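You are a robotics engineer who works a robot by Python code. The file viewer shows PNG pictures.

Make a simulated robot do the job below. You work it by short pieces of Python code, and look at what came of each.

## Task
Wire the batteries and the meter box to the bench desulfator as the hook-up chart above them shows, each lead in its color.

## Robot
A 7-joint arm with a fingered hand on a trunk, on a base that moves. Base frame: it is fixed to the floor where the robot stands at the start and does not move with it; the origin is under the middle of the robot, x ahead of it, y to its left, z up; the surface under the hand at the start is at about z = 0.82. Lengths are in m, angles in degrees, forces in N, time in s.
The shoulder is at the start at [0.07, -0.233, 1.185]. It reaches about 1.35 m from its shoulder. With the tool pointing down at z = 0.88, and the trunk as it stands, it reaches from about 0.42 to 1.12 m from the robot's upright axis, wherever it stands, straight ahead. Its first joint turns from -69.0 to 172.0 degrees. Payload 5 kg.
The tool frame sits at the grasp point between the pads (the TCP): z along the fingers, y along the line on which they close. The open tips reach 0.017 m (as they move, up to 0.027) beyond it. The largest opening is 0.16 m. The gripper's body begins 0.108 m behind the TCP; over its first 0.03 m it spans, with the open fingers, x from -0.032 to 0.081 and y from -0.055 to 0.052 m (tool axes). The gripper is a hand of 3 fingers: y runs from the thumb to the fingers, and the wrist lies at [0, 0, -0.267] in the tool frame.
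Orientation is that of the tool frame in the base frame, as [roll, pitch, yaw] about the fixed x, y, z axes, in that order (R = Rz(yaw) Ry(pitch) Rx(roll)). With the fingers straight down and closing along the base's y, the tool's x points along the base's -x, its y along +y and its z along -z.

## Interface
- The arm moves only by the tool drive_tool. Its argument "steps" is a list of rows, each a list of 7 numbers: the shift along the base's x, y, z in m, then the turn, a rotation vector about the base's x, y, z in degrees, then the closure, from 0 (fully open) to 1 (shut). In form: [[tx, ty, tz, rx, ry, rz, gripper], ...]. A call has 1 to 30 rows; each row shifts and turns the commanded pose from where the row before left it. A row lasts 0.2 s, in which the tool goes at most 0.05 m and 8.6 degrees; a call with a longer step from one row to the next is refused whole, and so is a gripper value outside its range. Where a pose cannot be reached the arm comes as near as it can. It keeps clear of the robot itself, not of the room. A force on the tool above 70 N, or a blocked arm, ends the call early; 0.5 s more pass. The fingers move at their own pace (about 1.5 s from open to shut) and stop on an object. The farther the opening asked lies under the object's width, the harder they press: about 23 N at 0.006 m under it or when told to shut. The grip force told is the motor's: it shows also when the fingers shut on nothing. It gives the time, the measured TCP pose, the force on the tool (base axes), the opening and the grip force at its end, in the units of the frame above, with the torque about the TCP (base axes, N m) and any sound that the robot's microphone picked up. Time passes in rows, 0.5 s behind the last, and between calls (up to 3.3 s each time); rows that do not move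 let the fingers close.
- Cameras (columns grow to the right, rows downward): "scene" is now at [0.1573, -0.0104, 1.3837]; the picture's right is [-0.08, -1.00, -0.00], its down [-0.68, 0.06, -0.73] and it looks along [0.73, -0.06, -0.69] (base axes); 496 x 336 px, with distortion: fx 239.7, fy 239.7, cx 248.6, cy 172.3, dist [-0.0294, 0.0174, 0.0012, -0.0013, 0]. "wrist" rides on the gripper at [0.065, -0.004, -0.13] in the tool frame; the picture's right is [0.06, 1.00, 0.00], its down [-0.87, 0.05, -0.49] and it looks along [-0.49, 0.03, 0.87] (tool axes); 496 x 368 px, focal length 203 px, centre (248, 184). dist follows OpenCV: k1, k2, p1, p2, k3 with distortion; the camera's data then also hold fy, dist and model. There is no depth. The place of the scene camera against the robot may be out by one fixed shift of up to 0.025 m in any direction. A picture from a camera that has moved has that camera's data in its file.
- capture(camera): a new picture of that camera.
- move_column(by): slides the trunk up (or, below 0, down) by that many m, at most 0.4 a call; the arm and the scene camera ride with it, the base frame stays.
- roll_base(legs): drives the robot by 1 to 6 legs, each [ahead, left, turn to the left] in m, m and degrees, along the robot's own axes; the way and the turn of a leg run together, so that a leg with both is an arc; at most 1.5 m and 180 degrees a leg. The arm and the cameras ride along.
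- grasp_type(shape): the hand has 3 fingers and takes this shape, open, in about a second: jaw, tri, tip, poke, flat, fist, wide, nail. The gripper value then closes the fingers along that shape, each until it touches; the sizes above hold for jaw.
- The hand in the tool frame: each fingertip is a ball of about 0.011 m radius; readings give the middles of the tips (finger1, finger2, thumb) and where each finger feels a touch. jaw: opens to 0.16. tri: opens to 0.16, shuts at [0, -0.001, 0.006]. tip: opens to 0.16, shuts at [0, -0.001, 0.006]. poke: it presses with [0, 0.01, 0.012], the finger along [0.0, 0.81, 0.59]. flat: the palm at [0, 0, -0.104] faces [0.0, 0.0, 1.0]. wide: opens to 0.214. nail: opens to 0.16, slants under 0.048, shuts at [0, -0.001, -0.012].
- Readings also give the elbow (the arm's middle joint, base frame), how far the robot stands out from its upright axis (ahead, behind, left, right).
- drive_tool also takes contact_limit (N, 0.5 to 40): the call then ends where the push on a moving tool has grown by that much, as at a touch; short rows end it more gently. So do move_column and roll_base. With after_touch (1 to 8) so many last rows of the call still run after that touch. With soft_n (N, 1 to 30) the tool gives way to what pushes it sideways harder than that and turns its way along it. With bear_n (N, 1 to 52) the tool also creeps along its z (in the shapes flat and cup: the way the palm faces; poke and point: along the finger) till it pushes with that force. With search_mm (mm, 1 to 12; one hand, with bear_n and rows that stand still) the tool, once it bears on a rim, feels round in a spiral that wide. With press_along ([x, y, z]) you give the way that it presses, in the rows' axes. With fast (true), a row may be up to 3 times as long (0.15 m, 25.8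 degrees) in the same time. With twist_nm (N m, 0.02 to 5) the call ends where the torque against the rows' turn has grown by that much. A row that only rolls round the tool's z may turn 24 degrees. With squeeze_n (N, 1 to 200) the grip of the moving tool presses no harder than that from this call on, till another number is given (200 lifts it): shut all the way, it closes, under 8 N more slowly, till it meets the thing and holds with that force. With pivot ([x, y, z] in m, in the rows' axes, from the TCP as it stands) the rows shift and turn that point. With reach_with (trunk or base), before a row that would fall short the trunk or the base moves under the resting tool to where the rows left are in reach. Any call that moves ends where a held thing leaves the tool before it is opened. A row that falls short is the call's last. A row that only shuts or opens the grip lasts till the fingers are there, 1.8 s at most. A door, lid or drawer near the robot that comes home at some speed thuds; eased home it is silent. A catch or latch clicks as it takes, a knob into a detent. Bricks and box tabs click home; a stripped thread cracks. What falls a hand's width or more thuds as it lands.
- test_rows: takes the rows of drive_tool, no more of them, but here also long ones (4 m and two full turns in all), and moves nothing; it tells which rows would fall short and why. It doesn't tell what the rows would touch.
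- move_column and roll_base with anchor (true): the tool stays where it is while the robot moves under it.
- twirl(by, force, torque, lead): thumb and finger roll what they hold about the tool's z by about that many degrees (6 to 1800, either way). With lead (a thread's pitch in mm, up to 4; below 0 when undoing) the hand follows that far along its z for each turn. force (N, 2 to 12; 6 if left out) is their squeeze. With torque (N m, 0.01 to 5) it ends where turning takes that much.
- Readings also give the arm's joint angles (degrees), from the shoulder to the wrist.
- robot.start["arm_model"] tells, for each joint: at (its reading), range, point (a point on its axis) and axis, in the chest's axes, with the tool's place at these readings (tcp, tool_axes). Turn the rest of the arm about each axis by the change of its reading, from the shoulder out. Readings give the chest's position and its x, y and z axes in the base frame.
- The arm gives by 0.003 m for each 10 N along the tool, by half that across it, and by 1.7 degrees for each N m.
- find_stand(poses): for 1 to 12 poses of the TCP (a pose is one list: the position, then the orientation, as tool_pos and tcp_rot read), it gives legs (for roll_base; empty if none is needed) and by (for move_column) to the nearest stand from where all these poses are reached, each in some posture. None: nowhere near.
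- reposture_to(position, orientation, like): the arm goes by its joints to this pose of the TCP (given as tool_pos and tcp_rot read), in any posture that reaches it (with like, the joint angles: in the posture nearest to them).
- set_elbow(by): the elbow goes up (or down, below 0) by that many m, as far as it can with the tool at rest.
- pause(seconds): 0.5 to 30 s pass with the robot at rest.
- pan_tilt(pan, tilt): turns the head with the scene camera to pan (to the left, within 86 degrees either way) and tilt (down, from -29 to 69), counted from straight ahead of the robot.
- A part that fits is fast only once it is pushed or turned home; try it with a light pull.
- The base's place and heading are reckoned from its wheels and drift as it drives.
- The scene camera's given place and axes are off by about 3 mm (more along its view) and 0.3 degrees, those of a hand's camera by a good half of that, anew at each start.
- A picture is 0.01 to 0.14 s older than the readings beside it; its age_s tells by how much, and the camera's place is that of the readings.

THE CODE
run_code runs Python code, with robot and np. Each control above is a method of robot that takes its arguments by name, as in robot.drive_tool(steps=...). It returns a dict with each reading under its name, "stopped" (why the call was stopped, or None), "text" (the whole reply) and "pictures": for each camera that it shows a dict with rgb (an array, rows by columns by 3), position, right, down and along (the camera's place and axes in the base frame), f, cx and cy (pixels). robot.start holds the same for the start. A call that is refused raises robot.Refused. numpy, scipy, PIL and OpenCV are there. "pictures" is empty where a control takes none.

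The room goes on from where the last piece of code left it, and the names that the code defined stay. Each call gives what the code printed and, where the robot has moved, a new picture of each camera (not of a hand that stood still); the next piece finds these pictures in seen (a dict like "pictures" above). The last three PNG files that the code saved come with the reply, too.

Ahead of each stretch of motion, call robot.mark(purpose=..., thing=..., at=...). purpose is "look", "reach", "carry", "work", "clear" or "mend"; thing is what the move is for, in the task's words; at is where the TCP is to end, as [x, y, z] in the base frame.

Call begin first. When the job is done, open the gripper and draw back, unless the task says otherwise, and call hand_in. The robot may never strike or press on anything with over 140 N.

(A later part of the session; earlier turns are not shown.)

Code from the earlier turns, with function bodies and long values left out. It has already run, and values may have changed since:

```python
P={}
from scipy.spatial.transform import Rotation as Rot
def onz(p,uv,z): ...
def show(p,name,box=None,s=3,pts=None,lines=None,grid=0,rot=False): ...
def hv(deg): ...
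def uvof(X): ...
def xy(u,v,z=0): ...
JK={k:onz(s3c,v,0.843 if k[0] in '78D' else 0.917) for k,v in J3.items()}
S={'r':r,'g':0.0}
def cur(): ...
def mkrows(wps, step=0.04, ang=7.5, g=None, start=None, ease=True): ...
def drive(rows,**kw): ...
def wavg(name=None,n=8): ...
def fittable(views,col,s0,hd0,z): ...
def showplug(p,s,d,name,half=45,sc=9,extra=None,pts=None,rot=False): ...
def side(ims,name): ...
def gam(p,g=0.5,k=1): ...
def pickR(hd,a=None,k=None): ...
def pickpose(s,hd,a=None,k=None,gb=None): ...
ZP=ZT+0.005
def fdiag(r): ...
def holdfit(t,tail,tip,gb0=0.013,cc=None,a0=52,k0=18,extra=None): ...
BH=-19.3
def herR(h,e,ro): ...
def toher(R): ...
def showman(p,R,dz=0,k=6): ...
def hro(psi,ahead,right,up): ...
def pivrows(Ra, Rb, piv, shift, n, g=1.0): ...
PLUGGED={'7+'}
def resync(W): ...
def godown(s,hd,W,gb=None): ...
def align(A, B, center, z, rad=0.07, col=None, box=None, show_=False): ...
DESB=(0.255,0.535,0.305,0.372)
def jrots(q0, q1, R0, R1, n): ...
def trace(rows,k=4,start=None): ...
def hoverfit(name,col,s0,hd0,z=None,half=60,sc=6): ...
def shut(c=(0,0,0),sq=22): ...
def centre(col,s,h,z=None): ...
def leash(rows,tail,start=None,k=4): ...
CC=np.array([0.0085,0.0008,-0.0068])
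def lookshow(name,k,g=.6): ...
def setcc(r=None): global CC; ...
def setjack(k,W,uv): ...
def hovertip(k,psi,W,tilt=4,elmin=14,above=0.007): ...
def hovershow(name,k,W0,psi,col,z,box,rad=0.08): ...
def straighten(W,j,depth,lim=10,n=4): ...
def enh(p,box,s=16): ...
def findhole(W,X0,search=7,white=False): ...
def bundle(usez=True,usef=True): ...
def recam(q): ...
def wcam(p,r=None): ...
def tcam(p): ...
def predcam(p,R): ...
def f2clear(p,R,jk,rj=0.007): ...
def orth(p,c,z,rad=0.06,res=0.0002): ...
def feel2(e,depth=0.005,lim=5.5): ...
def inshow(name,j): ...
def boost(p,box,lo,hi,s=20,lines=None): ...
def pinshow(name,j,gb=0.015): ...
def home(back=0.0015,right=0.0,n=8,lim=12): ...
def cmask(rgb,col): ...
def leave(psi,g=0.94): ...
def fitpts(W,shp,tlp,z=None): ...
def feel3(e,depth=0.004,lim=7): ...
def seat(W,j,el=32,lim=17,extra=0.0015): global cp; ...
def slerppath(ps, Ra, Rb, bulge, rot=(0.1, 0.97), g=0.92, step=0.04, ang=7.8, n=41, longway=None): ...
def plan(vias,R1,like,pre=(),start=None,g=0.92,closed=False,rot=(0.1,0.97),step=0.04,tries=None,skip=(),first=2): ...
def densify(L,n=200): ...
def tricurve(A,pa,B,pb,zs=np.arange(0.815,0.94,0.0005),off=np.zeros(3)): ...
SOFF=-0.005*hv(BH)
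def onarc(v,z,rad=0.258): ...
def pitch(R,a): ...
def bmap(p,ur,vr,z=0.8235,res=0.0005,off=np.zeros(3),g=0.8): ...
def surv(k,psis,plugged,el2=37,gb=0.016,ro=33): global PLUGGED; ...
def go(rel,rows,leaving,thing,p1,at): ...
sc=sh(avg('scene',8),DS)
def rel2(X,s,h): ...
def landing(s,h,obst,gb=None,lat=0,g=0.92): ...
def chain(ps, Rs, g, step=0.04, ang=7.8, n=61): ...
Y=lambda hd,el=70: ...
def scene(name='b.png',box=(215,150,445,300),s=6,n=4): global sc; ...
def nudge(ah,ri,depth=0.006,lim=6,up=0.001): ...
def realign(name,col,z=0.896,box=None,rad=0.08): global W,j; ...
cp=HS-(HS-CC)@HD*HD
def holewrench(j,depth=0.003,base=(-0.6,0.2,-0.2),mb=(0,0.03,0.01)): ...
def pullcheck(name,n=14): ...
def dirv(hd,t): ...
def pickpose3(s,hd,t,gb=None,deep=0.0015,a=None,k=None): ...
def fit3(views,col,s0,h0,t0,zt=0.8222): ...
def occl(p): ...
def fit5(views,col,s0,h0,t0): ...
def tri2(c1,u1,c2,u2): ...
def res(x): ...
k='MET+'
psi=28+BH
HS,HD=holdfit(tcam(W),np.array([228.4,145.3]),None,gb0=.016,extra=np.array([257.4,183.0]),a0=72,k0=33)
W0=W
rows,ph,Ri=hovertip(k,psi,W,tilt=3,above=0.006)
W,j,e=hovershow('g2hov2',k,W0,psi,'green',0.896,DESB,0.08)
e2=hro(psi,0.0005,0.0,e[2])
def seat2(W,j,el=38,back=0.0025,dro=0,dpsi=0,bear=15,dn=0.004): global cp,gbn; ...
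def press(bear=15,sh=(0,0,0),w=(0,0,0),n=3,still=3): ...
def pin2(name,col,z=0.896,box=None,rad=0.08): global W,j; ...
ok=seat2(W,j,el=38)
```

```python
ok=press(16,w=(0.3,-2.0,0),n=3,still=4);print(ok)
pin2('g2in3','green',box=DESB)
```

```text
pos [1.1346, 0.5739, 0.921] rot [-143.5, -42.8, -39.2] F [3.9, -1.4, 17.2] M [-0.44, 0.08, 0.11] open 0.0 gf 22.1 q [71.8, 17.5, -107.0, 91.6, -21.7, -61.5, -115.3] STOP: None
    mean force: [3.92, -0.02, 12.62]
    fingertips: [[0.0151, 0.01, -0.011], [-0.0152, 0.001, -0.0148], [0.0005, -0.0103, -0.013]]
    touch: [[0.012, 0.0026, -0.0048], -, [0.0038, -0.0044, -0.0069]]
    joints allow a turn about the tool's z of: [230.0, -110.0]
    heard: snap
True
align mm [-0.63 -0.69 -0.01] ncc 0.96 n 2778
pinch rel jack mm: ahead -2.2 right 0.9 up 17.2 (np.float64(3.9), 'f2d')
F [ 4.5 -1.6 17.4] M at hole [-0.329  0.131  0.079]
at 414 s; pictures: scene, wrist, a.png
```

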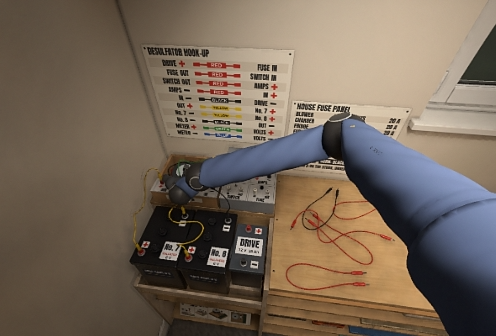

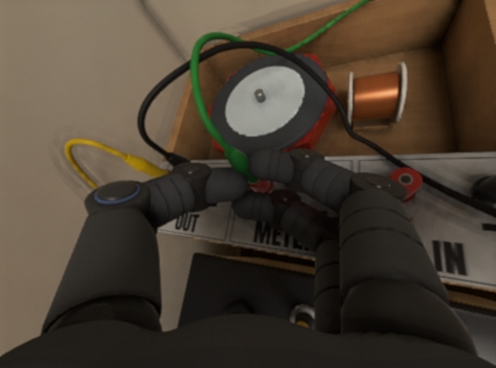

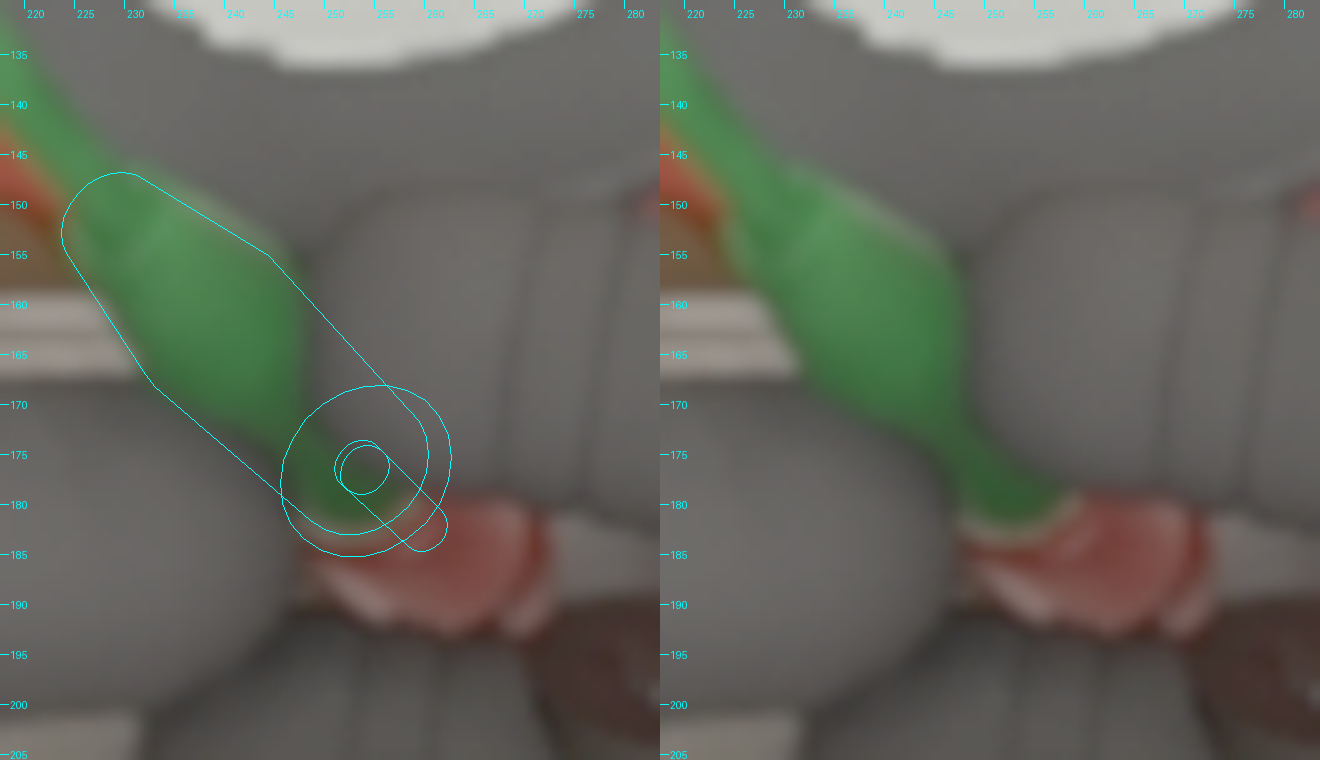

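```python
def pullcheck(name):
    p,R=cur();robot.mark(purpose="work", thing="light pull on the plug in "+name, at=list(map(float,p+[0,0,.002])))
    if S['r']['ft_force'][2]>4:S['r']=robot.drive_tool(steps=[[0,0,0.0012,0,0,0,1.0]]*6,contact_limit=4)
    p,R=cur();F0=max(S['r']['ft_force'][2],0)
    r=robot.drive_tool(steps=[[0,0,0.001,0,0,0,1.0]]*8,contact_limit=F0+4);S['r']=r
    print('pull: F0 %.1f rose %.1f mm'%(F0,(r['tool_pos'][2]-p[2])*1e3),'F',r['ft_force'],[l for l in r['text'].split('\n') if l.startswith(('mean','heard'))],r['stopped'][:18] if r['stopped'] else 'NOT STOPPED')
    return r
r=pullcheck('METER+')
pin2('g2in4','green',box=DESB)
Sx=scene('b.png',(270,170,496,310),5,12)
```

```text
pull: F0 0.8 rose 1.1 mm F [2.9, 0.9, -1.1] [] stopped in row 5: 
align mm [-0.25 -0.09 -0.01] ncc 0.96 n 2752
pinch rel jack mm: ahead -2.8 right 1.2 up 18.1 (np.float64(4.6), 'f2d')
F [ 3.5  0.7 -0.9] M at hole [-0.073 -0.041 -0.019]
noise 0.7163954441190314
at 416 s; pictures: scene, wrist, a.png, b.png
```

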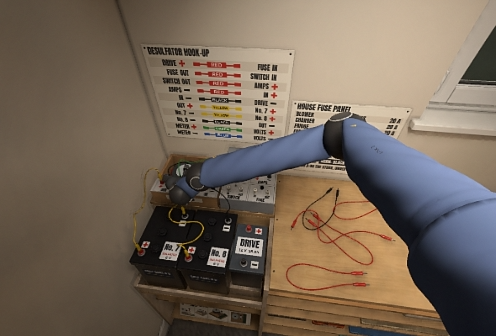

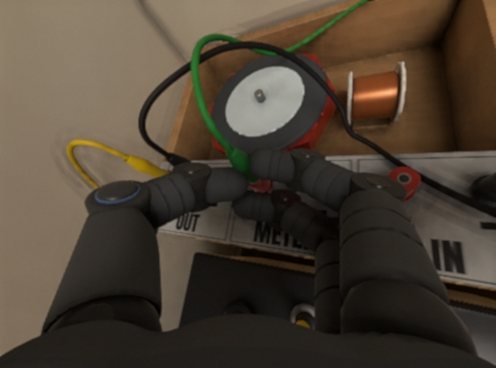

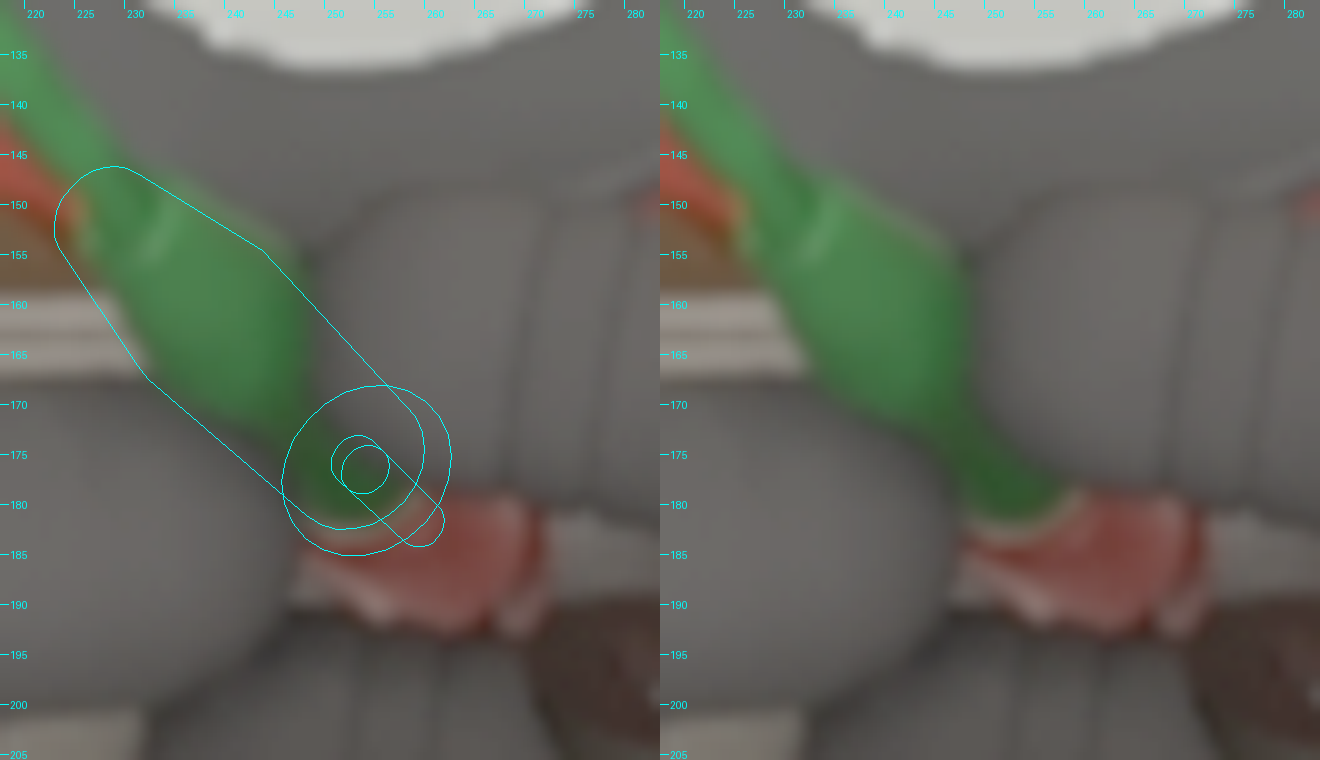

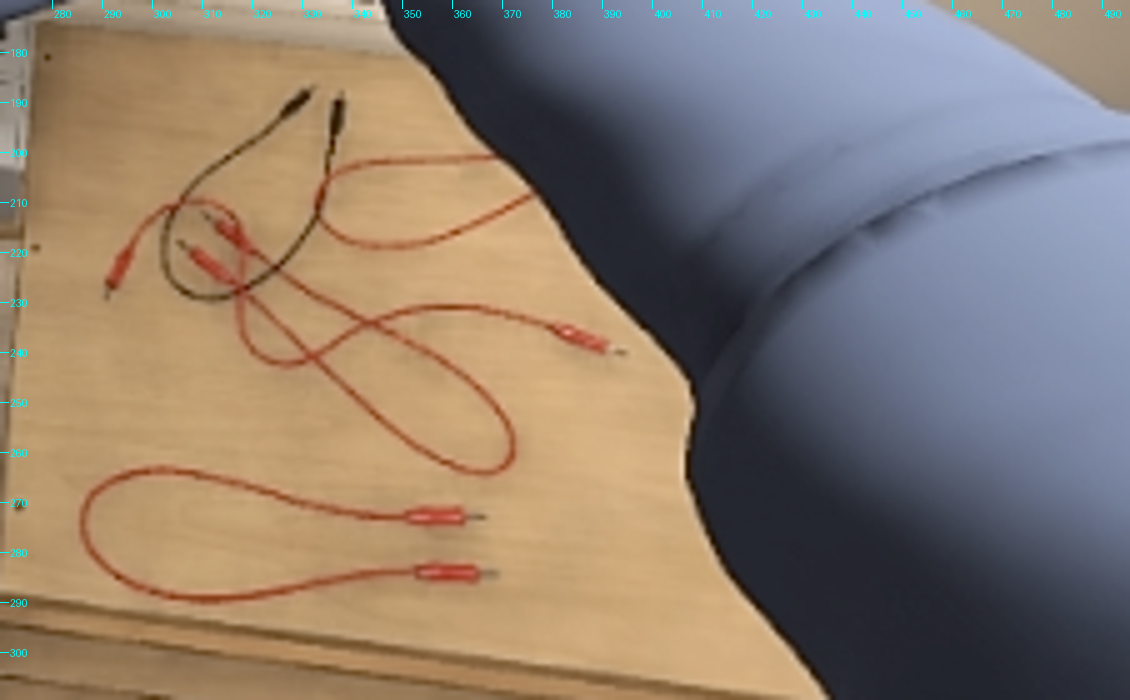

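```python
PLUGGED.add('MET+');JK['MET+']=j.copy()
print(robot.start['arm_model'])
for uv in[(-0.62,0.145),(-0.655,0.125)]:
    for hd in (150,):
        pp,Rp=pickpose(xy(uv[0],uv[1],ZP),hd+BH);print(uv,pp);showman(pp,Rp,k=8)
```

```text
{'at': [119.86, 11.03, -99.51, 99.32, -81.69, 28.1, 87.9], 'range': [[-66.0, 170.0], [-23.0, 147.0], [-147.0, 147.0], [2.0, 144.0], [-84.0, 84.0], [-115.0, 115.0], [-172.0, 172.0]], 'point': [[0.0645, -0.1432, 0.0011], [0.0645, -0.2311, 0.0013], [0.2075, -0.2632, 0.0843], [0.5505, -0.3015, 0.2763], [0.6282, 0.1155, 0.2395], [0.6733, 0.1137, 0.1568], [0.6737, 0.1136, 0.1018]], 'axis': [[0.0, -1.0, 0.0018], [0.502, -0.0015, -0.8649], [0.8489, -0.1904, 0.4931], [-0.4678, 0.1637, 0.8686], [0.8776, -0.031, 0.4785], [0.0365, 0.9993, -0.0022], [0.0084, -0.0025, -1.0]], 'slides': [False, False, False, False, False, False, False], 'tcp': [0.6755, 0.113, -0.1099], 'tool_axes': [[-1.0, -0.0001, -0.0084], [0.0, 1.0, -0.0025], [0.0084, -0.0025, -1.0]]}
(-0.62, 0.145) [ 0.605  -0.3422  0.8232]
    [-66. 103.   8.  83. -44.  28. -91.] elbow [-0.65 -0.01  1.51]
    [ -11.   75.   -9.   75.  -84.    1. -110.] elbow [-0.69 -0.13  1.33]
    [   7.   83.  -41.   78.  -72.   12. -105.] elbow [-0.69 -0.09  1.4 ]
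    [  33.   85.  -71.   79.  -67.   16. -103.] elbow [-0.69 -0.08  1.43]
    [  55.   85.  -96.   80.  -64.   18. -101.] elbow [-0.69 -0.07  1.44]
    [ 79.  29. 124.  79.  70.  13. -24.] elbow [-0.31  0.22  1.38]
    [101.  45. 147.  85.  28.  32. -47.] elbow [-0.45  0.18  1.53]
(-0.655, 0.125) [ 0.5745 -0.3686  0.8232]
    [-66.  98.  12.  81. -51.  26. -97.] elbow [-0.67 -0.05  1.49]
    [ -18.   75.   -1.   74.  -84.    1. -114.] elbow [-0.7  -0.15  1.34]
    [ -18.   77.   -7.   75.  -80.    5. -112.] elbow [-0.7  -0.14  1.36]
    [  10.   86.  -49.   78.  -67.   17. -106.] elbow [-0.7  -0.1   1.43]
    [  38.   87.  -80.   78.  -64.   19. -105.] elbow [-0.69 -0.09  1.44]
    [  58.   87. -101.   79.  -62.   20. -104.] elbow [-0.69 -0.08  1.45]
    [ 79.  33. 125.  77.  70.  14. -26.] elbow [-0.35  0.21  1.38]
    [102.  49. 147.  84.  25.  34. -51.] elbow [-0.48  0.16  1.53]
at 416 s; pictures: none, as the robot has not moved
```

```python
S9=P['s11'];show(gam(S9,.75),'b.png',(430,205,490,290),10,grid=10)
print(S9['position'],sc['position'])
```

```text
[0.3896 0.424  1.6565] [0.3932 0.4297 1.6603]
at 416 s; pictures: b.png
```

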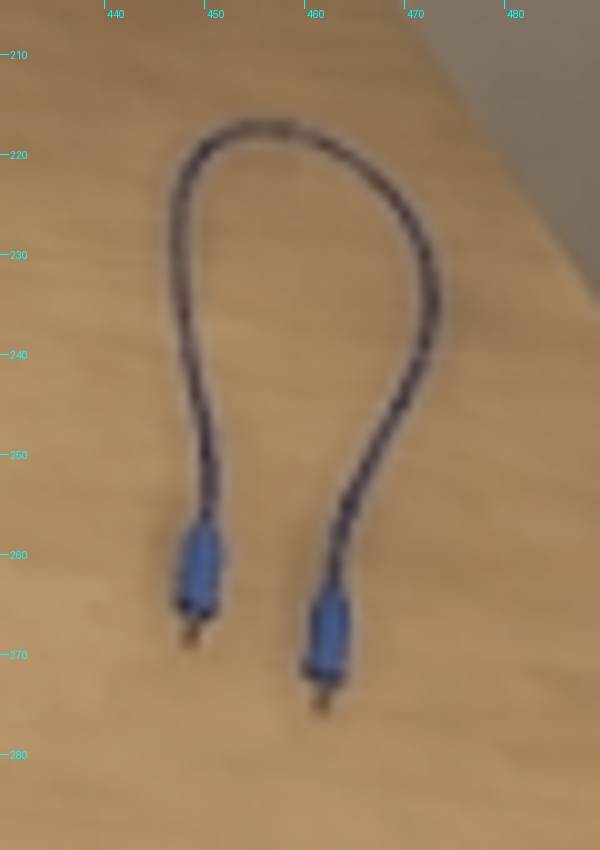

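```python
def scplug(c,shp,tlp,tipp=None):
    a=onz(c,shp,ZP)+SOFF;b=onz(c,tlp,ZP)+SOFF;d=(a if tipp is None else onz(c,tipp,ZP)+SOFF)-b;h=np.degrees(np.arctan2(d[1],d[0]));print(np.round(uvof(a),3),'hd %.0f len %.0f'%(h-BH,np.linalg.norm(a-b)*1e3));return a,h
sA,hA=scplug(S9,(449.2,265.6),(450.3,256),(448.5,269));sB,hB=scplug(S9,(462,272.2),(463.2,262.5),(461.6,276))
def ob(s,h): return [(s-0.04*hv(h),s,0.005),(s,s+0.016*hv(h),0.002),(s-0.08*hv(h)-[0,0,.003],s-0.04*hv(h),0.002)]
print(landing(sA,hA,ob(sB,hB)),landing(sB,hB,ob(sA,hA)))
rel,p,p1,R=leave(psi,0.955)
p1=p+hro(toher(R)[0],-0.016,0,0.024);rel=[[0,0,0,0,0,0,0.955]]+mkrows([(p1,R,0.955)],step=0.012,ease=False)
pp,Rp=pickpose(sB,hB);ph=pp+[0,0,0.06]
rows=plan([xy(0.36,0.28,1.02),xy(0.0,0.2,1.06),xy(-0.5,0.14,0.98),ph],Rp,[50,85,-92,80,-64,18,-101],pre=rel,start=(p1,R),step=0.047)
trace(rows,4,start=(p1,R))
```

```text
[-0.628  0.154  0.826] hd 151 len 44
[-0.661  0.135  0.825] hd 150 len 44
[(np.float64(2.8), 'f1d'), (np.float64(7.9), 'f1d'), (np.float64(21.0), 'f1d')] [(np.float64(-10.5), 'thm'), (np.float64(16.1), 'thd'), (np.float64(-7.0), 'thm')]
bulge [40.  0.  0.] rows 27 q [  28.   90.  -65.   81.  -70.   19. -105.] err 0.000 margin 11 clear 104
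bulge [20.  0.  0.] rows 27 q [  42.   90.  -78.   81.  -70.   19. -106.] err 0.000 margin 9 clear 104
bulge [ 0.  0. 20.] rows 27 q [  60.   90.  -96.   81.  -70.   19. -106.] err 0.000 margin 5 clear 105
16 every row is in reach
fingertips at the last pose, as now bent (base frame): [[0.573, -0.395, 0.891], [0.583, -0.366, 0.901], [0.594, -0.379, 0.893]]
   3 [0.32 0.26 1.03] head 33 el 38 roll 42
   7 [0.14 0.22 1.05] head 50 el 43 roll 69
   11 [-0.04  0.19  1.06] head 73 el 47 roll 98
   15 [-0.22  0.17  1.04] head 96 el 51 roll 128
   19 [-0.4   0.15  1.01] head 118 el 57 roll 160
   23 [-0.57  0.14  0.95] head 140 el 66 roll -161
   26 [-0.66  0.14  0.88] head 150 el 70 roll -144
at 416 s; pictures: scene, wrist
```

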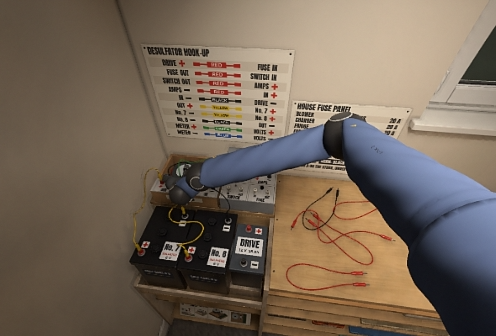

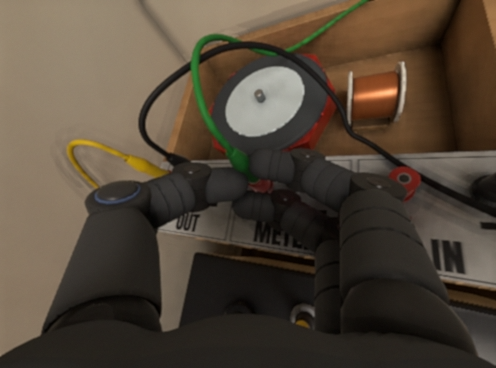

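```python
pp,Rp=pickpose(sA,hA);ph=pp+[0,0,0.06]
rows=plan([xy(0.36,0.28,1.02),xy(0.0,0.2,1.06),xy(-0.48,0.15,0.98),ph],Rp,[50,85,-92,80,-64,18,-101],pre=rel,start=(p1,R),step=0.047)
r=go(rel,rows,"green plug in METER+","blue lead's first plug",p1,ph)
W,s,h=hoverfit('b1hov','blue',sA,hA)
Sx=scene('b.png',(130,130,290,250),7,12)
```

```text
bulge [40.  0.  0.] rows 26 q [  36.   88.  -70.   82.  -72.   16. -104.] err 0.000 margin 10 clear 104
bulge [20.  0.  0.] rows 26 q [  48.   88.  -82.   82.  -71.   17. -104.] err 0.000 margin 9 clear 105
bulge [ 0.  0. 20.] rows 26 q [  66.   88. -101.   82.  -71.   17. -103.] err 0.000 margin 5 clear 106
30 every row is in reach
fingertips at the last pose, as now bent (base frame): [[0.603, -0.37, 0.891], [0.612, -0.341, 0.901], [0.623, -0.354, 0.893]]
pos [1.1171, 0.5727, 0.9452] rot [-143.0, -42.6, -39.4] F [0.1, 0.0, 0.1] M [0.04, 0.01, -0.01] open 0.0064 gf 0.1 q [71.7, 19.1, -104.4, 95.9, -25.4, -64.1, -113.6] STOP: None
    fingertips: [[0.0162, 0.0139, -0.0125], [-0.0149, 0.0142, -0.0112], [-0.0003, -0.0152, -0.0124]]
    joints allow a turn about the tool's z of: [230.0, -110.0]
pos [0.6123, -0.3491, 0.883] rot [167.7, 16.9, -86.8] F [-0.4, 0.8, 0.5] M [0.02, -0.01, 0.02] open 0.0114 gf 0.0 q [47.2, 88.8, -79.9, 83.3, -72.4, 16.8, -102.4] STOP: None
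    fingertips: [[0.0147, 0.0172, -0.0123], [-0.015, 0.0159, -0.0108], [-0.0005, -0.0175, -0.013]]
    joints allow a turn about the tool's z of: [270.0, -60.0]
fit [ 0.5987 -0.3496  0.8255] [-0.629  0.151  0.826] hd 131.3 (bench 150.6) e 0.108
noise 0.7168689222150076
at 424 s; pictures: scene, wrist, a.png, b.png
```

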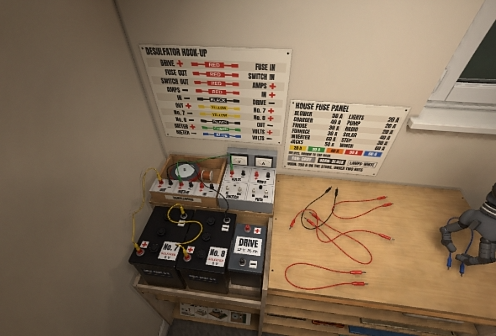

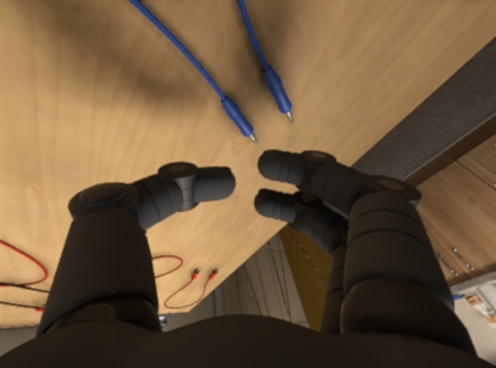

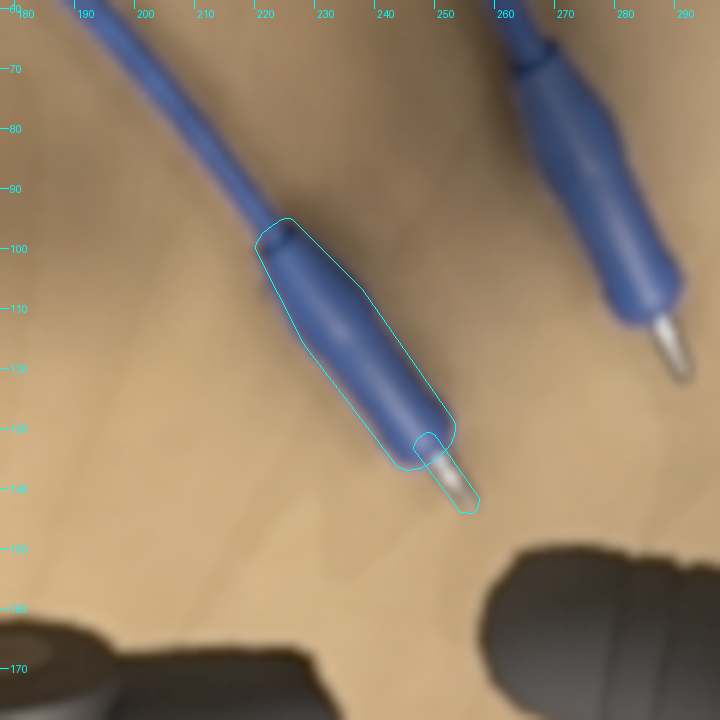

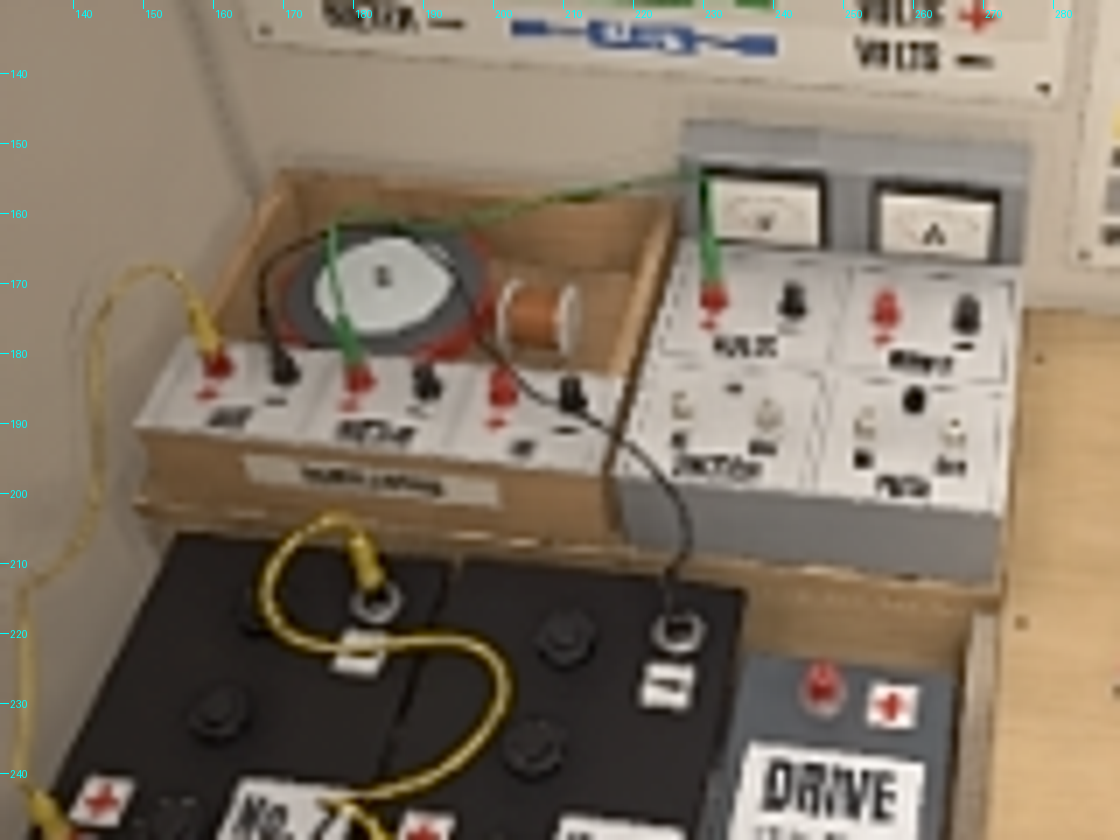

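```python
sB,hB,e=fittable([W],'blue',sB,hB,ZP);print(uvof(sB),hB-BH,landing(s,h,ob(sB,hB)))
robot.mark(purpose="reach", thing="blue lead's first plug", at=list(map(float,pickpose(s,h)[0])))
r=godown(s,h,W)
W,s2,h2,c=centre('blue',s,h)
showplug(gam(W,.7),s2,hv(h2),'a.png',45,8)
```

```text
[-0.6636  0.1313  0.8255] 150.57864358698322 [(np.float64(3.4), 'f1d'), (np.float64(8.0), 'f1d'), (np.float64(21.8), 'f1d')]
pos [0.6052, -0.3548, 0.8237] rot [168.1, 15.8, -86.0] F [-0.2, 0.5, 0.7] M [0.01, -0.01, 0.0] open 0.0116 gf 0.1 q [44.6, 85.7, -83.5, 79.6, -65.7, 16.2, -103.1] STOP: stopped in row 12: the force on the tool changed by as much as was asked; the commanded pose now lies on the row's line, as far along as the tool got
    fingertips: [[0.0147, 0.0172, -0.0123], [-0.015, 0.0159, -0.0108], [-0.0005, -0.0175, -0.013]]
    joints allow a turn about the tool's z of: [270.0, -70.0]
    stopped in row 12: the force on the tool changed by as much as was asked; the commanded pose now lies on the row's line, as far along as the tool got
    f1 z 0.8347 
    f2 z 0.8411 
    th z 0.8326 
off target [-0.0021 -0.0021  0.0005]
plug moved [ 1.  -2.2  0. ] 0.6 e 0.125 correction along -1.5 left -2.6 z -0.5
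at 427 s; pictures: scene, wrist, a.png
```

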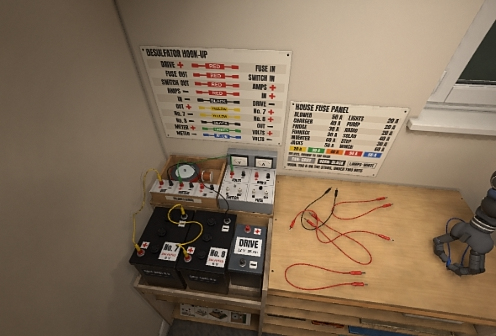

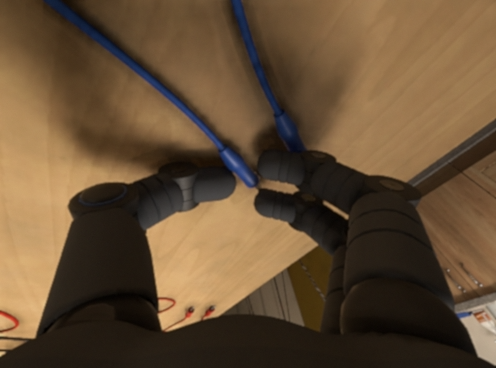

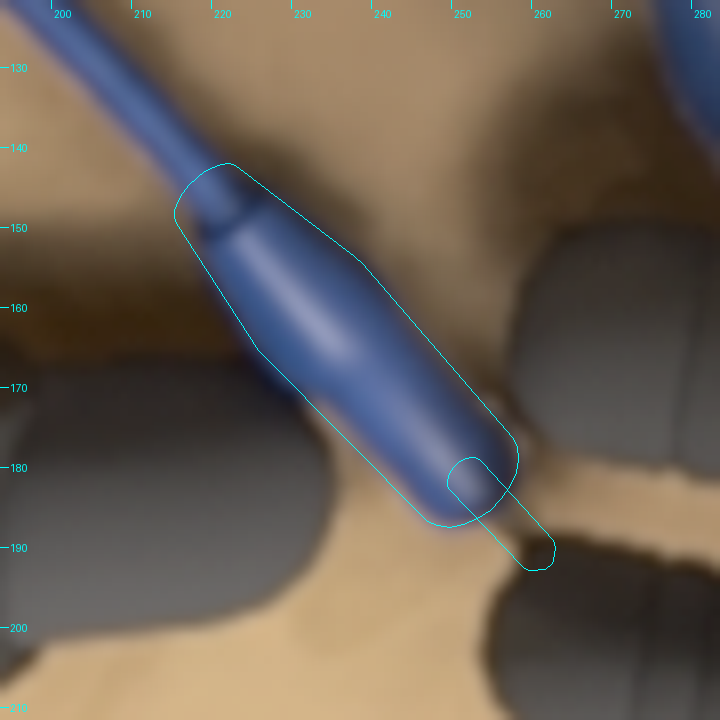

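```python
r=shut(c*0.9)
W=wavg('b1shut',12);side([show(gam(W,.6),None,(218,130,284,206),10,grid=5)],'a.png')
```

```text
pos [0.6081, -0.355, 0.8224] rot [168.0, 15.7, -86.0] F [0.8, 0.9, 3.7] M [-0.11, 0.02, 0.03] open 0.0 gf 21.7 q [44.7, 85.2, -83.4, 79.1, -66.0, 16.1, -103.2] STOP: None
    mean force: [0.28, -0.27, 3.36]
    fingertips: [[0.0154, 0.0146, -0.0118], [-0.0151, 0.0045, -0.0152], [0.0001, -0.0101, -0.0152]]
    touch: [[0.0123, 0.0059, -0.0052], -, [0.0056, -0.0025, -0.0077]]
    joints allow a turn about the tool's z of: [270.0, -70.0]
    f1 z 0.8323 ('touch rel', array([ 0.0068,  0.0057, -0.0071]), 'z 0.8251')
    f2 z 0.8417 
    th z 0.8347 ('touch rel', array([-0.0087, -0.0044, -0.007 ]), 'z 0.8276')
GAP 0.0247
at 429 s; pictures: scene, wrist, a.png
```

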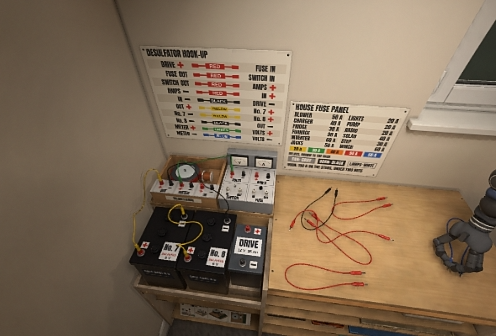

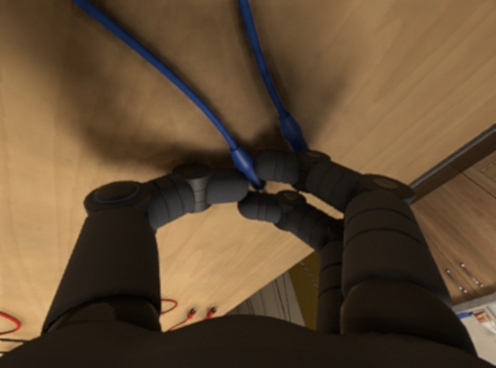

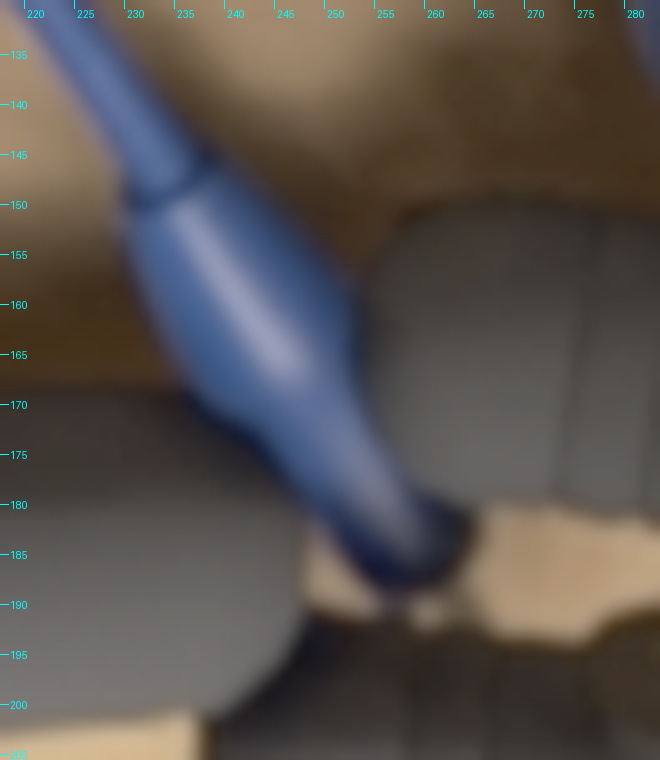

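```python
rr=robot.capture(camera='wrist');print(rr.keys());print(rr['text'][:600])
setcc();print(CC)
for cc_ in ([0.0083,0.0018,-0.0065],[0.009,0.002,-0.004]):
    holdfit(tcam(W),np.array([234,147.3]),None,gb0=.017,extra=np.array([258.8,182.3]),a0=70,k0=30,cc=np.array(cc_))
s3,h3=fitpts(W,(258.8,182.3),(234,147.3));print('on-bench plug in tool',W['tR'].T@(s3-0.017*hv(h3)-W['tp']),W['tR'].T@hv(h3))
side([show(gam(W,.5),None,(218,130,284,206),9,grid=5),show(gam(P['g2shut'],.5),None,(218,130,284,206),9,grid=5)],'a.png')
```

```text
dict_keys(['stopped', 'text', 'taken', 'pictures'])
taken
[ 0.0085  0.0013 -0.0065]
hold [ 0.0087  0.0025 -0.0063 67.0102 30.3112  0.0175] res [ 0.7  1.1  0.3  0.3 -0.2  0.1 -0.4  0.2] tip [-0.0179  0.018   0.0068]
hold [ 0.0087  0.002  -0.0041 68.1819 30.8911  0.0189] res [-0.5 -0.  -0.2  0.9  0.  -0.1  0.  -0.2] tip [-0.0191  0.0186  0.0088]
fitpts [-0.63   0.149  0.826] bench hd 146.8 length 38.5
on-bench plug in tool [ 0.0074  0.0028 -0.0037] [-0.8038  0.4929  0.3332]
at 429 s; pictures: a.png
```

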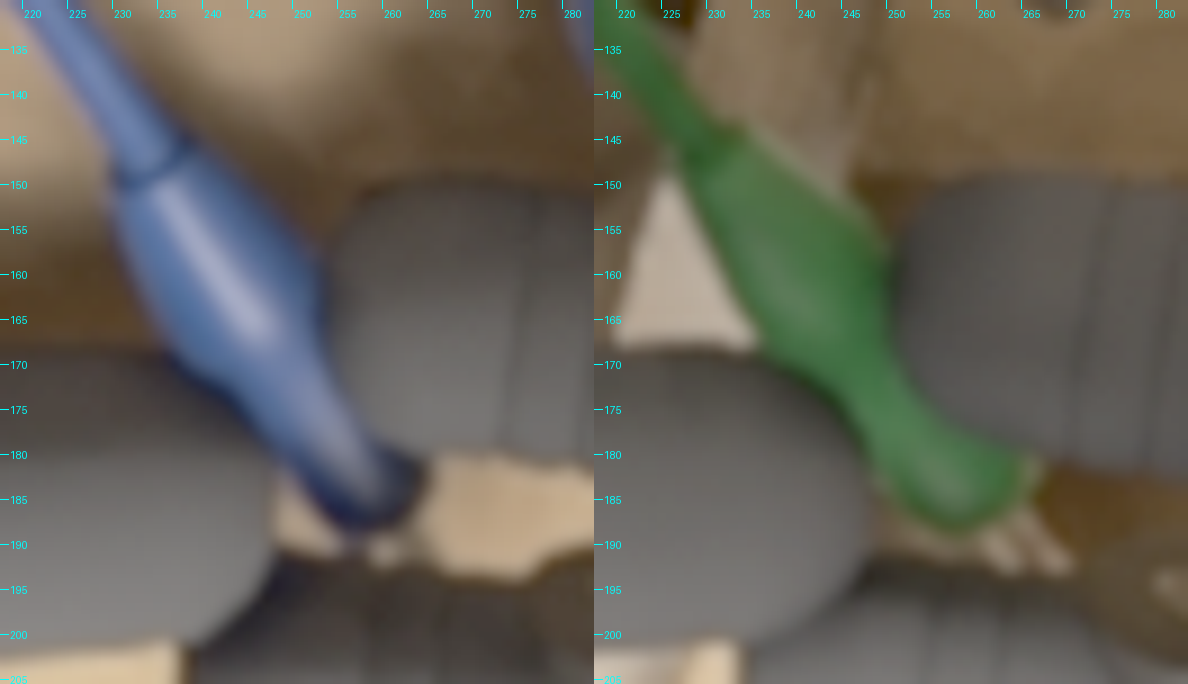

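```python
def reseat(hd,roll=2.5):
    p,R=cur();n=np.cross([0,0,1],hv(hd));R2=Rot.from_rotvec(np.radians(roll)*hv(hd)).as_matrix()@Rot.from_rotvec(np.radians(7)*n).as_matrix()@R
    th=np.array([0,-0.01,-0.013]);f1=np.array([0.015,0.013,-0.012]);print('thumb-f1 height change mm',((R2-R)@(th-f1))[2]*1e3)
    rows=pivrows(R,R2,np.array([0.011,0.006,-0.002]),[0,0,-0.0008],3)+[[0,0,0,0,0,0,1.0]]
    r=drive(rows,squeeze_n=4)
    r=drive([[0,0,-0.0006,0,0,0,1.0]]+[[0,0,0,0,0,0,1.0]]*3,squeeze_n=22);fdiag(r);ft=np.array(r['fingertips']);print('GAP %.4f'%(ft[0,1]-ft[2,1]))
p,R=cur();R2=Rot.from_rotvec(np.radians(2.5)*hv(h3)).as_matrix()@R;th=np.array([0,-0.01,-0.013]);f1=np.array([0.015,0.013,-0.012]);sg=-np.sign(((R2-R)@(th-f1))[2])
reseat(h3,2.5*sg)
W=wavg('b1shut2',12);side([show(gam(W,.6),None,(218,130,284,206),10,grid=5)],'a.png')
```

```text
thumb-f1 height change mm -1.2455650263721865
pos [0.6089, -0.356, 0.8199] rot [169.8, 8.4, -85.8] F [1.1, -0.9, 6.5] M [0.02, 0.04, -0.02] open 0.0019 gf 4.8 q [43.9, 87.3, -83.4, 85.6, -61.6, 7.7, -97.4] STOP: None
    fingertips: [[0.0147, 0.013, -0.0117], [-0.0156, 0.0066, -0.015], [0.0002, -0.0113, -0.0146]]
    touch: [[0.0105, 0.0065, -0.0063], [-0.009, 0.0091, -0.0074], [0.0068, -0.0049, -0.0082]]
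    joints allow a turn about the tool's z of: [270.0, -70.0]
pos [0.6087, -0.3557, 0.8196] rot [169.7, 8.3, -85.8] F [0.6, -0.9, 3.3] M [-0.07, 0.15, 0.02] open 0.0001 gf 22.2 q [43.8, 87.3, -83.4, 85.6, -61.6, 7.5, -97.3] STOP: None
    mean force: [0.52, -0.67, 4.12]
    fingertips: [[0.0147, 0.013, -0.0117], [-0.0143, 0.0039, -0.0159], [-0.0001, -0.0091, -0.0162]]
    touch: [[0.0114, 0.006, -0.0081], -, [0.005, -0.0018, -0.0074]]
    joints allow a turn about the tool's z of: [270.0, -70.0]
    f1 z 0.8312 ('touch rel', array([ 0.0059,  0.0044, -0.0043]), 'z 0.8269')
    f2 z 0.8378 
    th z 0.8338 ('touch rel', array([-0.0084, -0.0046, -0.008 ]), 'z 0.8258')
GAP 0.0221
at 431 s; pictures: scene, wrist, a.png
```

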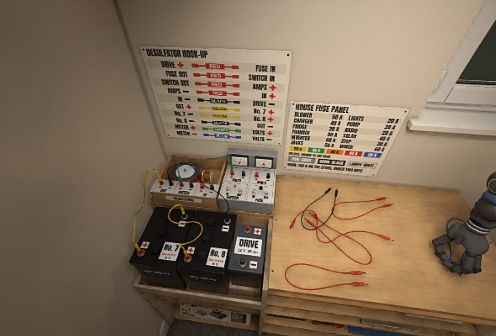

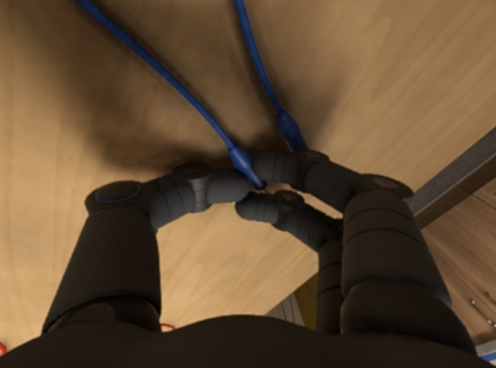

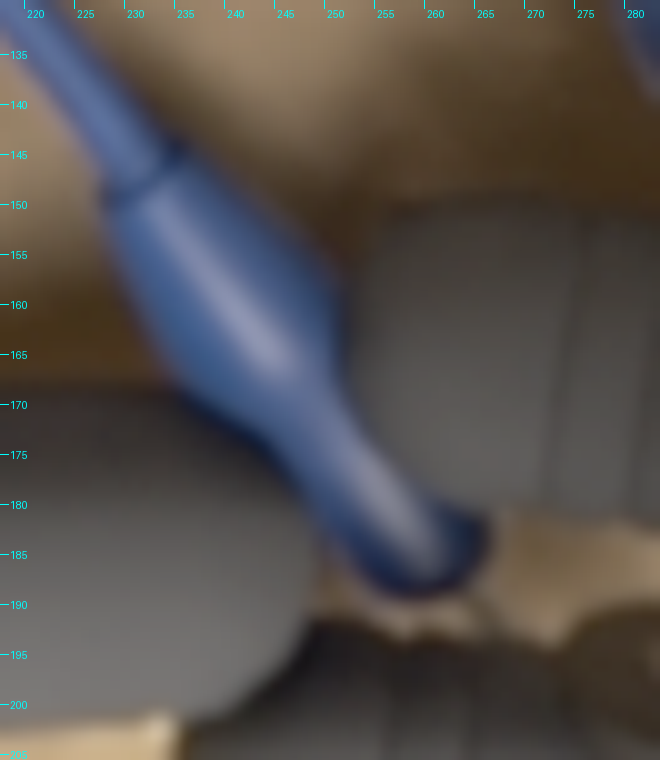

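```python
p,R=cur();R2=Rot.from_rotvec(np.radians(3*sg)*hv(h3)).as_matrix()@R
rows=pivrows(R,R2,np.array([0.008,0.002,-0.004]),[0,0,0],2,g=0.955)
r=drive(rows+[[0,0,-0.0012,0,0,0,0.955]],squeeze_n=22);fdiag(r)
r=drive([[0,0,-0.0008,0,0,0,0.98],[0,0,-0.0003,0,0,0,1.0],[0,0,0,0,0,0,1.0],[0,0,0,0,0,0,1.0],[0,0,0,0,0,0,1.0]],squeeze_n=22);fdiag(r);ft=np.array(r['fingertips']);print('GAP %.4f'%(ft[0,1]-ft[2,1]))
W=wavg('b1shut3',12);side([show(gam(W,.6),None,(218,130,284,206),10,grid=5)],'a.png')
```

```text
pos [0.6054, -0.3549, 0.8201] rot [167.8, 6.8, -86.2] F [-1.7, -0.1, 7.4] M [0.0, -0.23, -0.02] open 0.005 gf 0.0 q [44.2, 86.6, -83.1, 85.5, -63.9, 5.5, -96.2] STOP: None
    fingertips: [[0.015, 0.0166, -0.0123], [-0.0161, 0.0074, -0.016], [0.0, -0.0107, -0.0159]]
    touch: [[0.0103, 0.008, -0.0112], [-0.0089, 0.0085, -0.0058], [0.0019, -0.0377, -0.0084]]
    joints allow a turn about the tool's z of: [270.0, -70.0]
    f1 z 0.8337 ('touch rel', array([ 0.0078,  0.0055, -0.0023]), 'z 0.8314')
    f2 z 0.8391 ('touch rel', array([-0.0028, -0.0062, -0.0105]), 'z 0.8286')
    th z 0.8333 ('touch rel', array([ 0.0248,  0.0013, -0.0132]), 'z 0.8201')
pos [0.6096, -0.3555, 0.8189] rot [167.9, 6.8, -85.9] F [1.7, 3.0, 10.5] M [0.02, -0.34, 0.12] open 0.0005 gf 21.8 q [44.2, 86.4, -83.0, 85.3, -63.8, 5.6, -96.6] STOP: None
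    mean force: [1.95, 3.33, 9.26]
    fingertips: [[0.0151, 0.0168, -0.0111], [-0.0152, 0.0036, -0.0154], [-0.001, -0.0082, -0.0159]]
    touch: [[0.01, 0.0103, -0.0062], -, [0.0052, -0.0004, -0.0074]]
    joints allow a turn about the tool's z of: [270.0, -70.0]
    f1 z 0.8314 ('touch rel', array([ 0.0049,  0.0062, -0.0055]), 'z 0.8259')
    f2 z 0.8364 
    th z 0.8327 ('touch rel', array([-0.009 , -0.006 , -0.0074]), 'z 0.8254')
GAP 0.0250
at 434 s; pictures: scene, wrist, a.png
```

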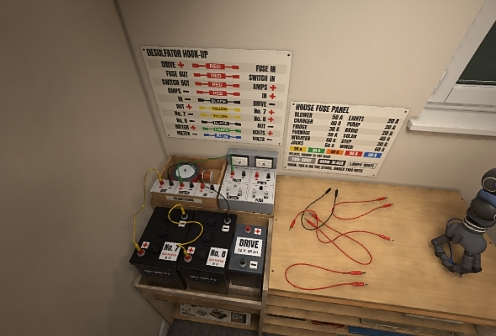

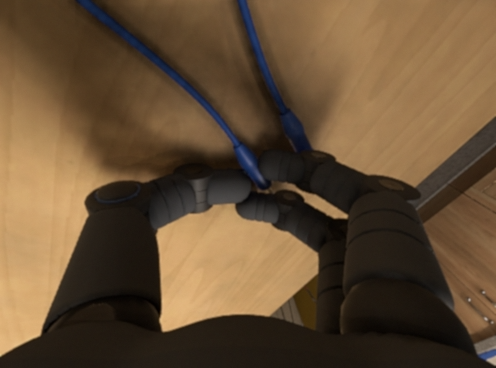

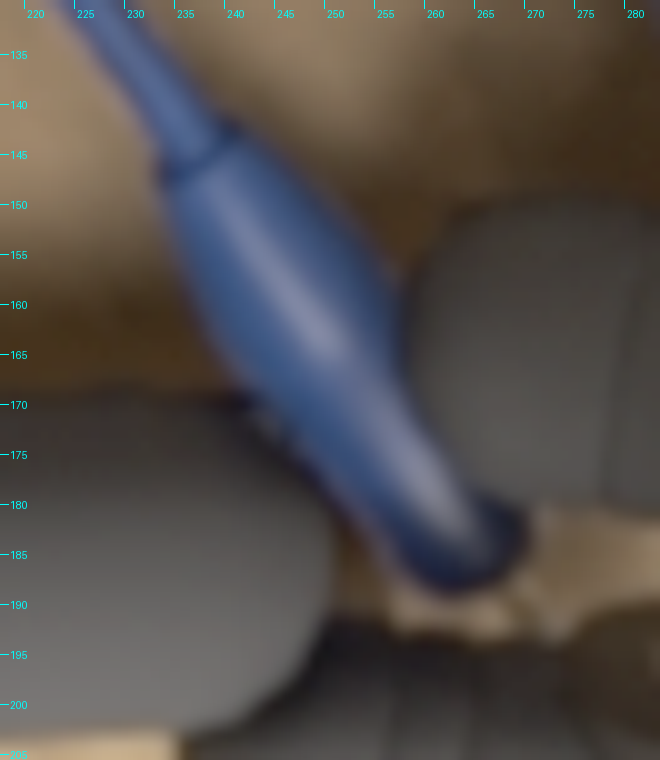

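```python
p,R=cur();away=hv(h3-90);print('away from B?',away@(s3-sB))
robot.mark(purpose="mend", thing="blue plug: grip it anew, clear of its neighbour", at=list(map(float,p+0.012*away)))
rows=[[0,0,0.003,0,0,0,1.0],[0,0,0.002,0,0,0,1.0]]+[[float(away[0]*0.006),float(away[1]*0.006),0,0,0,0,1.0]]*2
r=drive(rows)
Rp=pickR(h3,72)
rows=[[0,0,0,0,0,0,0.92]]+pivrows(cur()[1],Rp,np.array([0.008,0.002,-0.004]),[0,0,0.003],2,g=0.92)
r=drive(rows);fdiag(r)
W=wavg('b1re',12);side([show(gam(W,.6),None,(205,125,295,210),8,grid=5)],'a.png')
```

```text
away from B? 0.037431244281050186
pos [0.6168, -0.3484, 0.8218] rot [167.3, 6.8, -86.1] F [0.8, 0.2, 0.5] M [0.01, -0.04, -0.06] open 0.0001 gf 13.2 q [44.7, 85.7, -82.5, 85.5, -65.3, 5.0, -95.7] STOP: None
    fingertips: [[0.0149, 0.0155, -0.0113], [-0.0148, 0.0042, -0.0138], [-0.0001, -0.0089, -0.0147]]
    touch: [[0.0107, 0.0086, -0.0044], -, [0.0026, -0.0006, -0.0046]]
    joints allow a turn about the tool's z of: [270.0, -70.0]
pos [0.6171, -0.3483, 0.8242] rot [169.4, 14.4, -89.5] F [-0.2, 0.4, 0.6] M [0.03, 0.03, -0.03] open 0.0141 gf 0.0 q [43.7, 86.2, -82.2, 81.3, -63.5, 15.4, -97.8] STOP: None
    fingertips: [[0.0148, 0.0171, -0.0112], [-0.0159, 0.0164, -0.012], [-0.0004, -0.021, -0.0118]]
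    joints allow a turn about the tool's z of: [270.0, -70.0]
    f1 z 0.8342 
    f2 z 0.8425 
    th z 0.8318
at 437 s; pictures: scene, wrist, a.png
```

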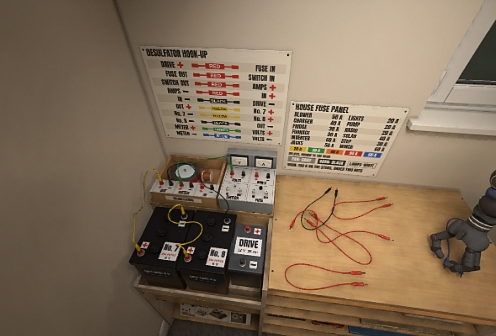

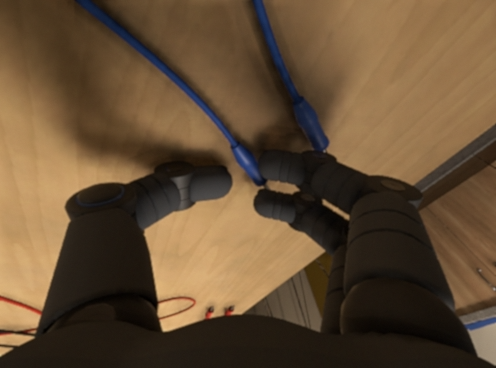

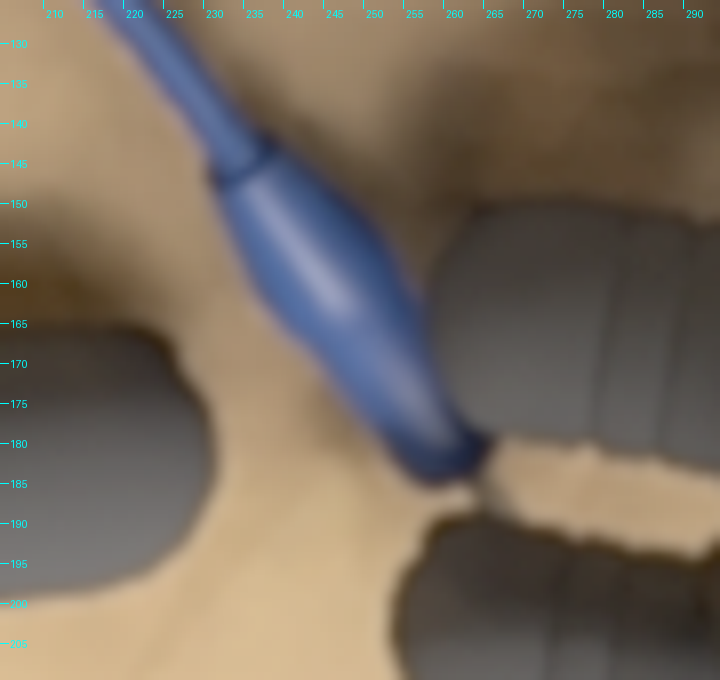

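```python
s3,h3=fitpts(W,(259.3,179.3),(234.8,144.6))
sB2,hB2=fitpts(W,(319,142),(299,100));print(landing(s3,h3,ob(sB2,hB2)))
pp,Rp=pickpose(s3,h3,a=72,gb=0.0175);c=pp-W['tp'];print('corr along %.1f left %.1f z %.1f'%(c@hv(h3)*1e3,c@hv(h3+90)*1e3,c[2]*1e3),np.degrees((Rot.from_matrix(Rp)*Rot.from_matrix(W['tR']).inv()).as_rotvec()))
showplug(gam(W,.7),s3,hv(h3),'a.png',45,8)
```

```text
fitpts [-0.622  0.156  0.826] bench hd 143.7 length 37.0
fitpts [-0.666  0.132  0.826] bench hd 149.7 length 35.7
[(np.float64(8.0), 'f1m'), (np.float64(11.0), 'f1m'), (np.float64(29.8), 'f1d')]
corr along 2.7 left 3.0 z -2.2 [ 0.185   0.2168 -3.4498]
at 437 s; pictures: a.png
```

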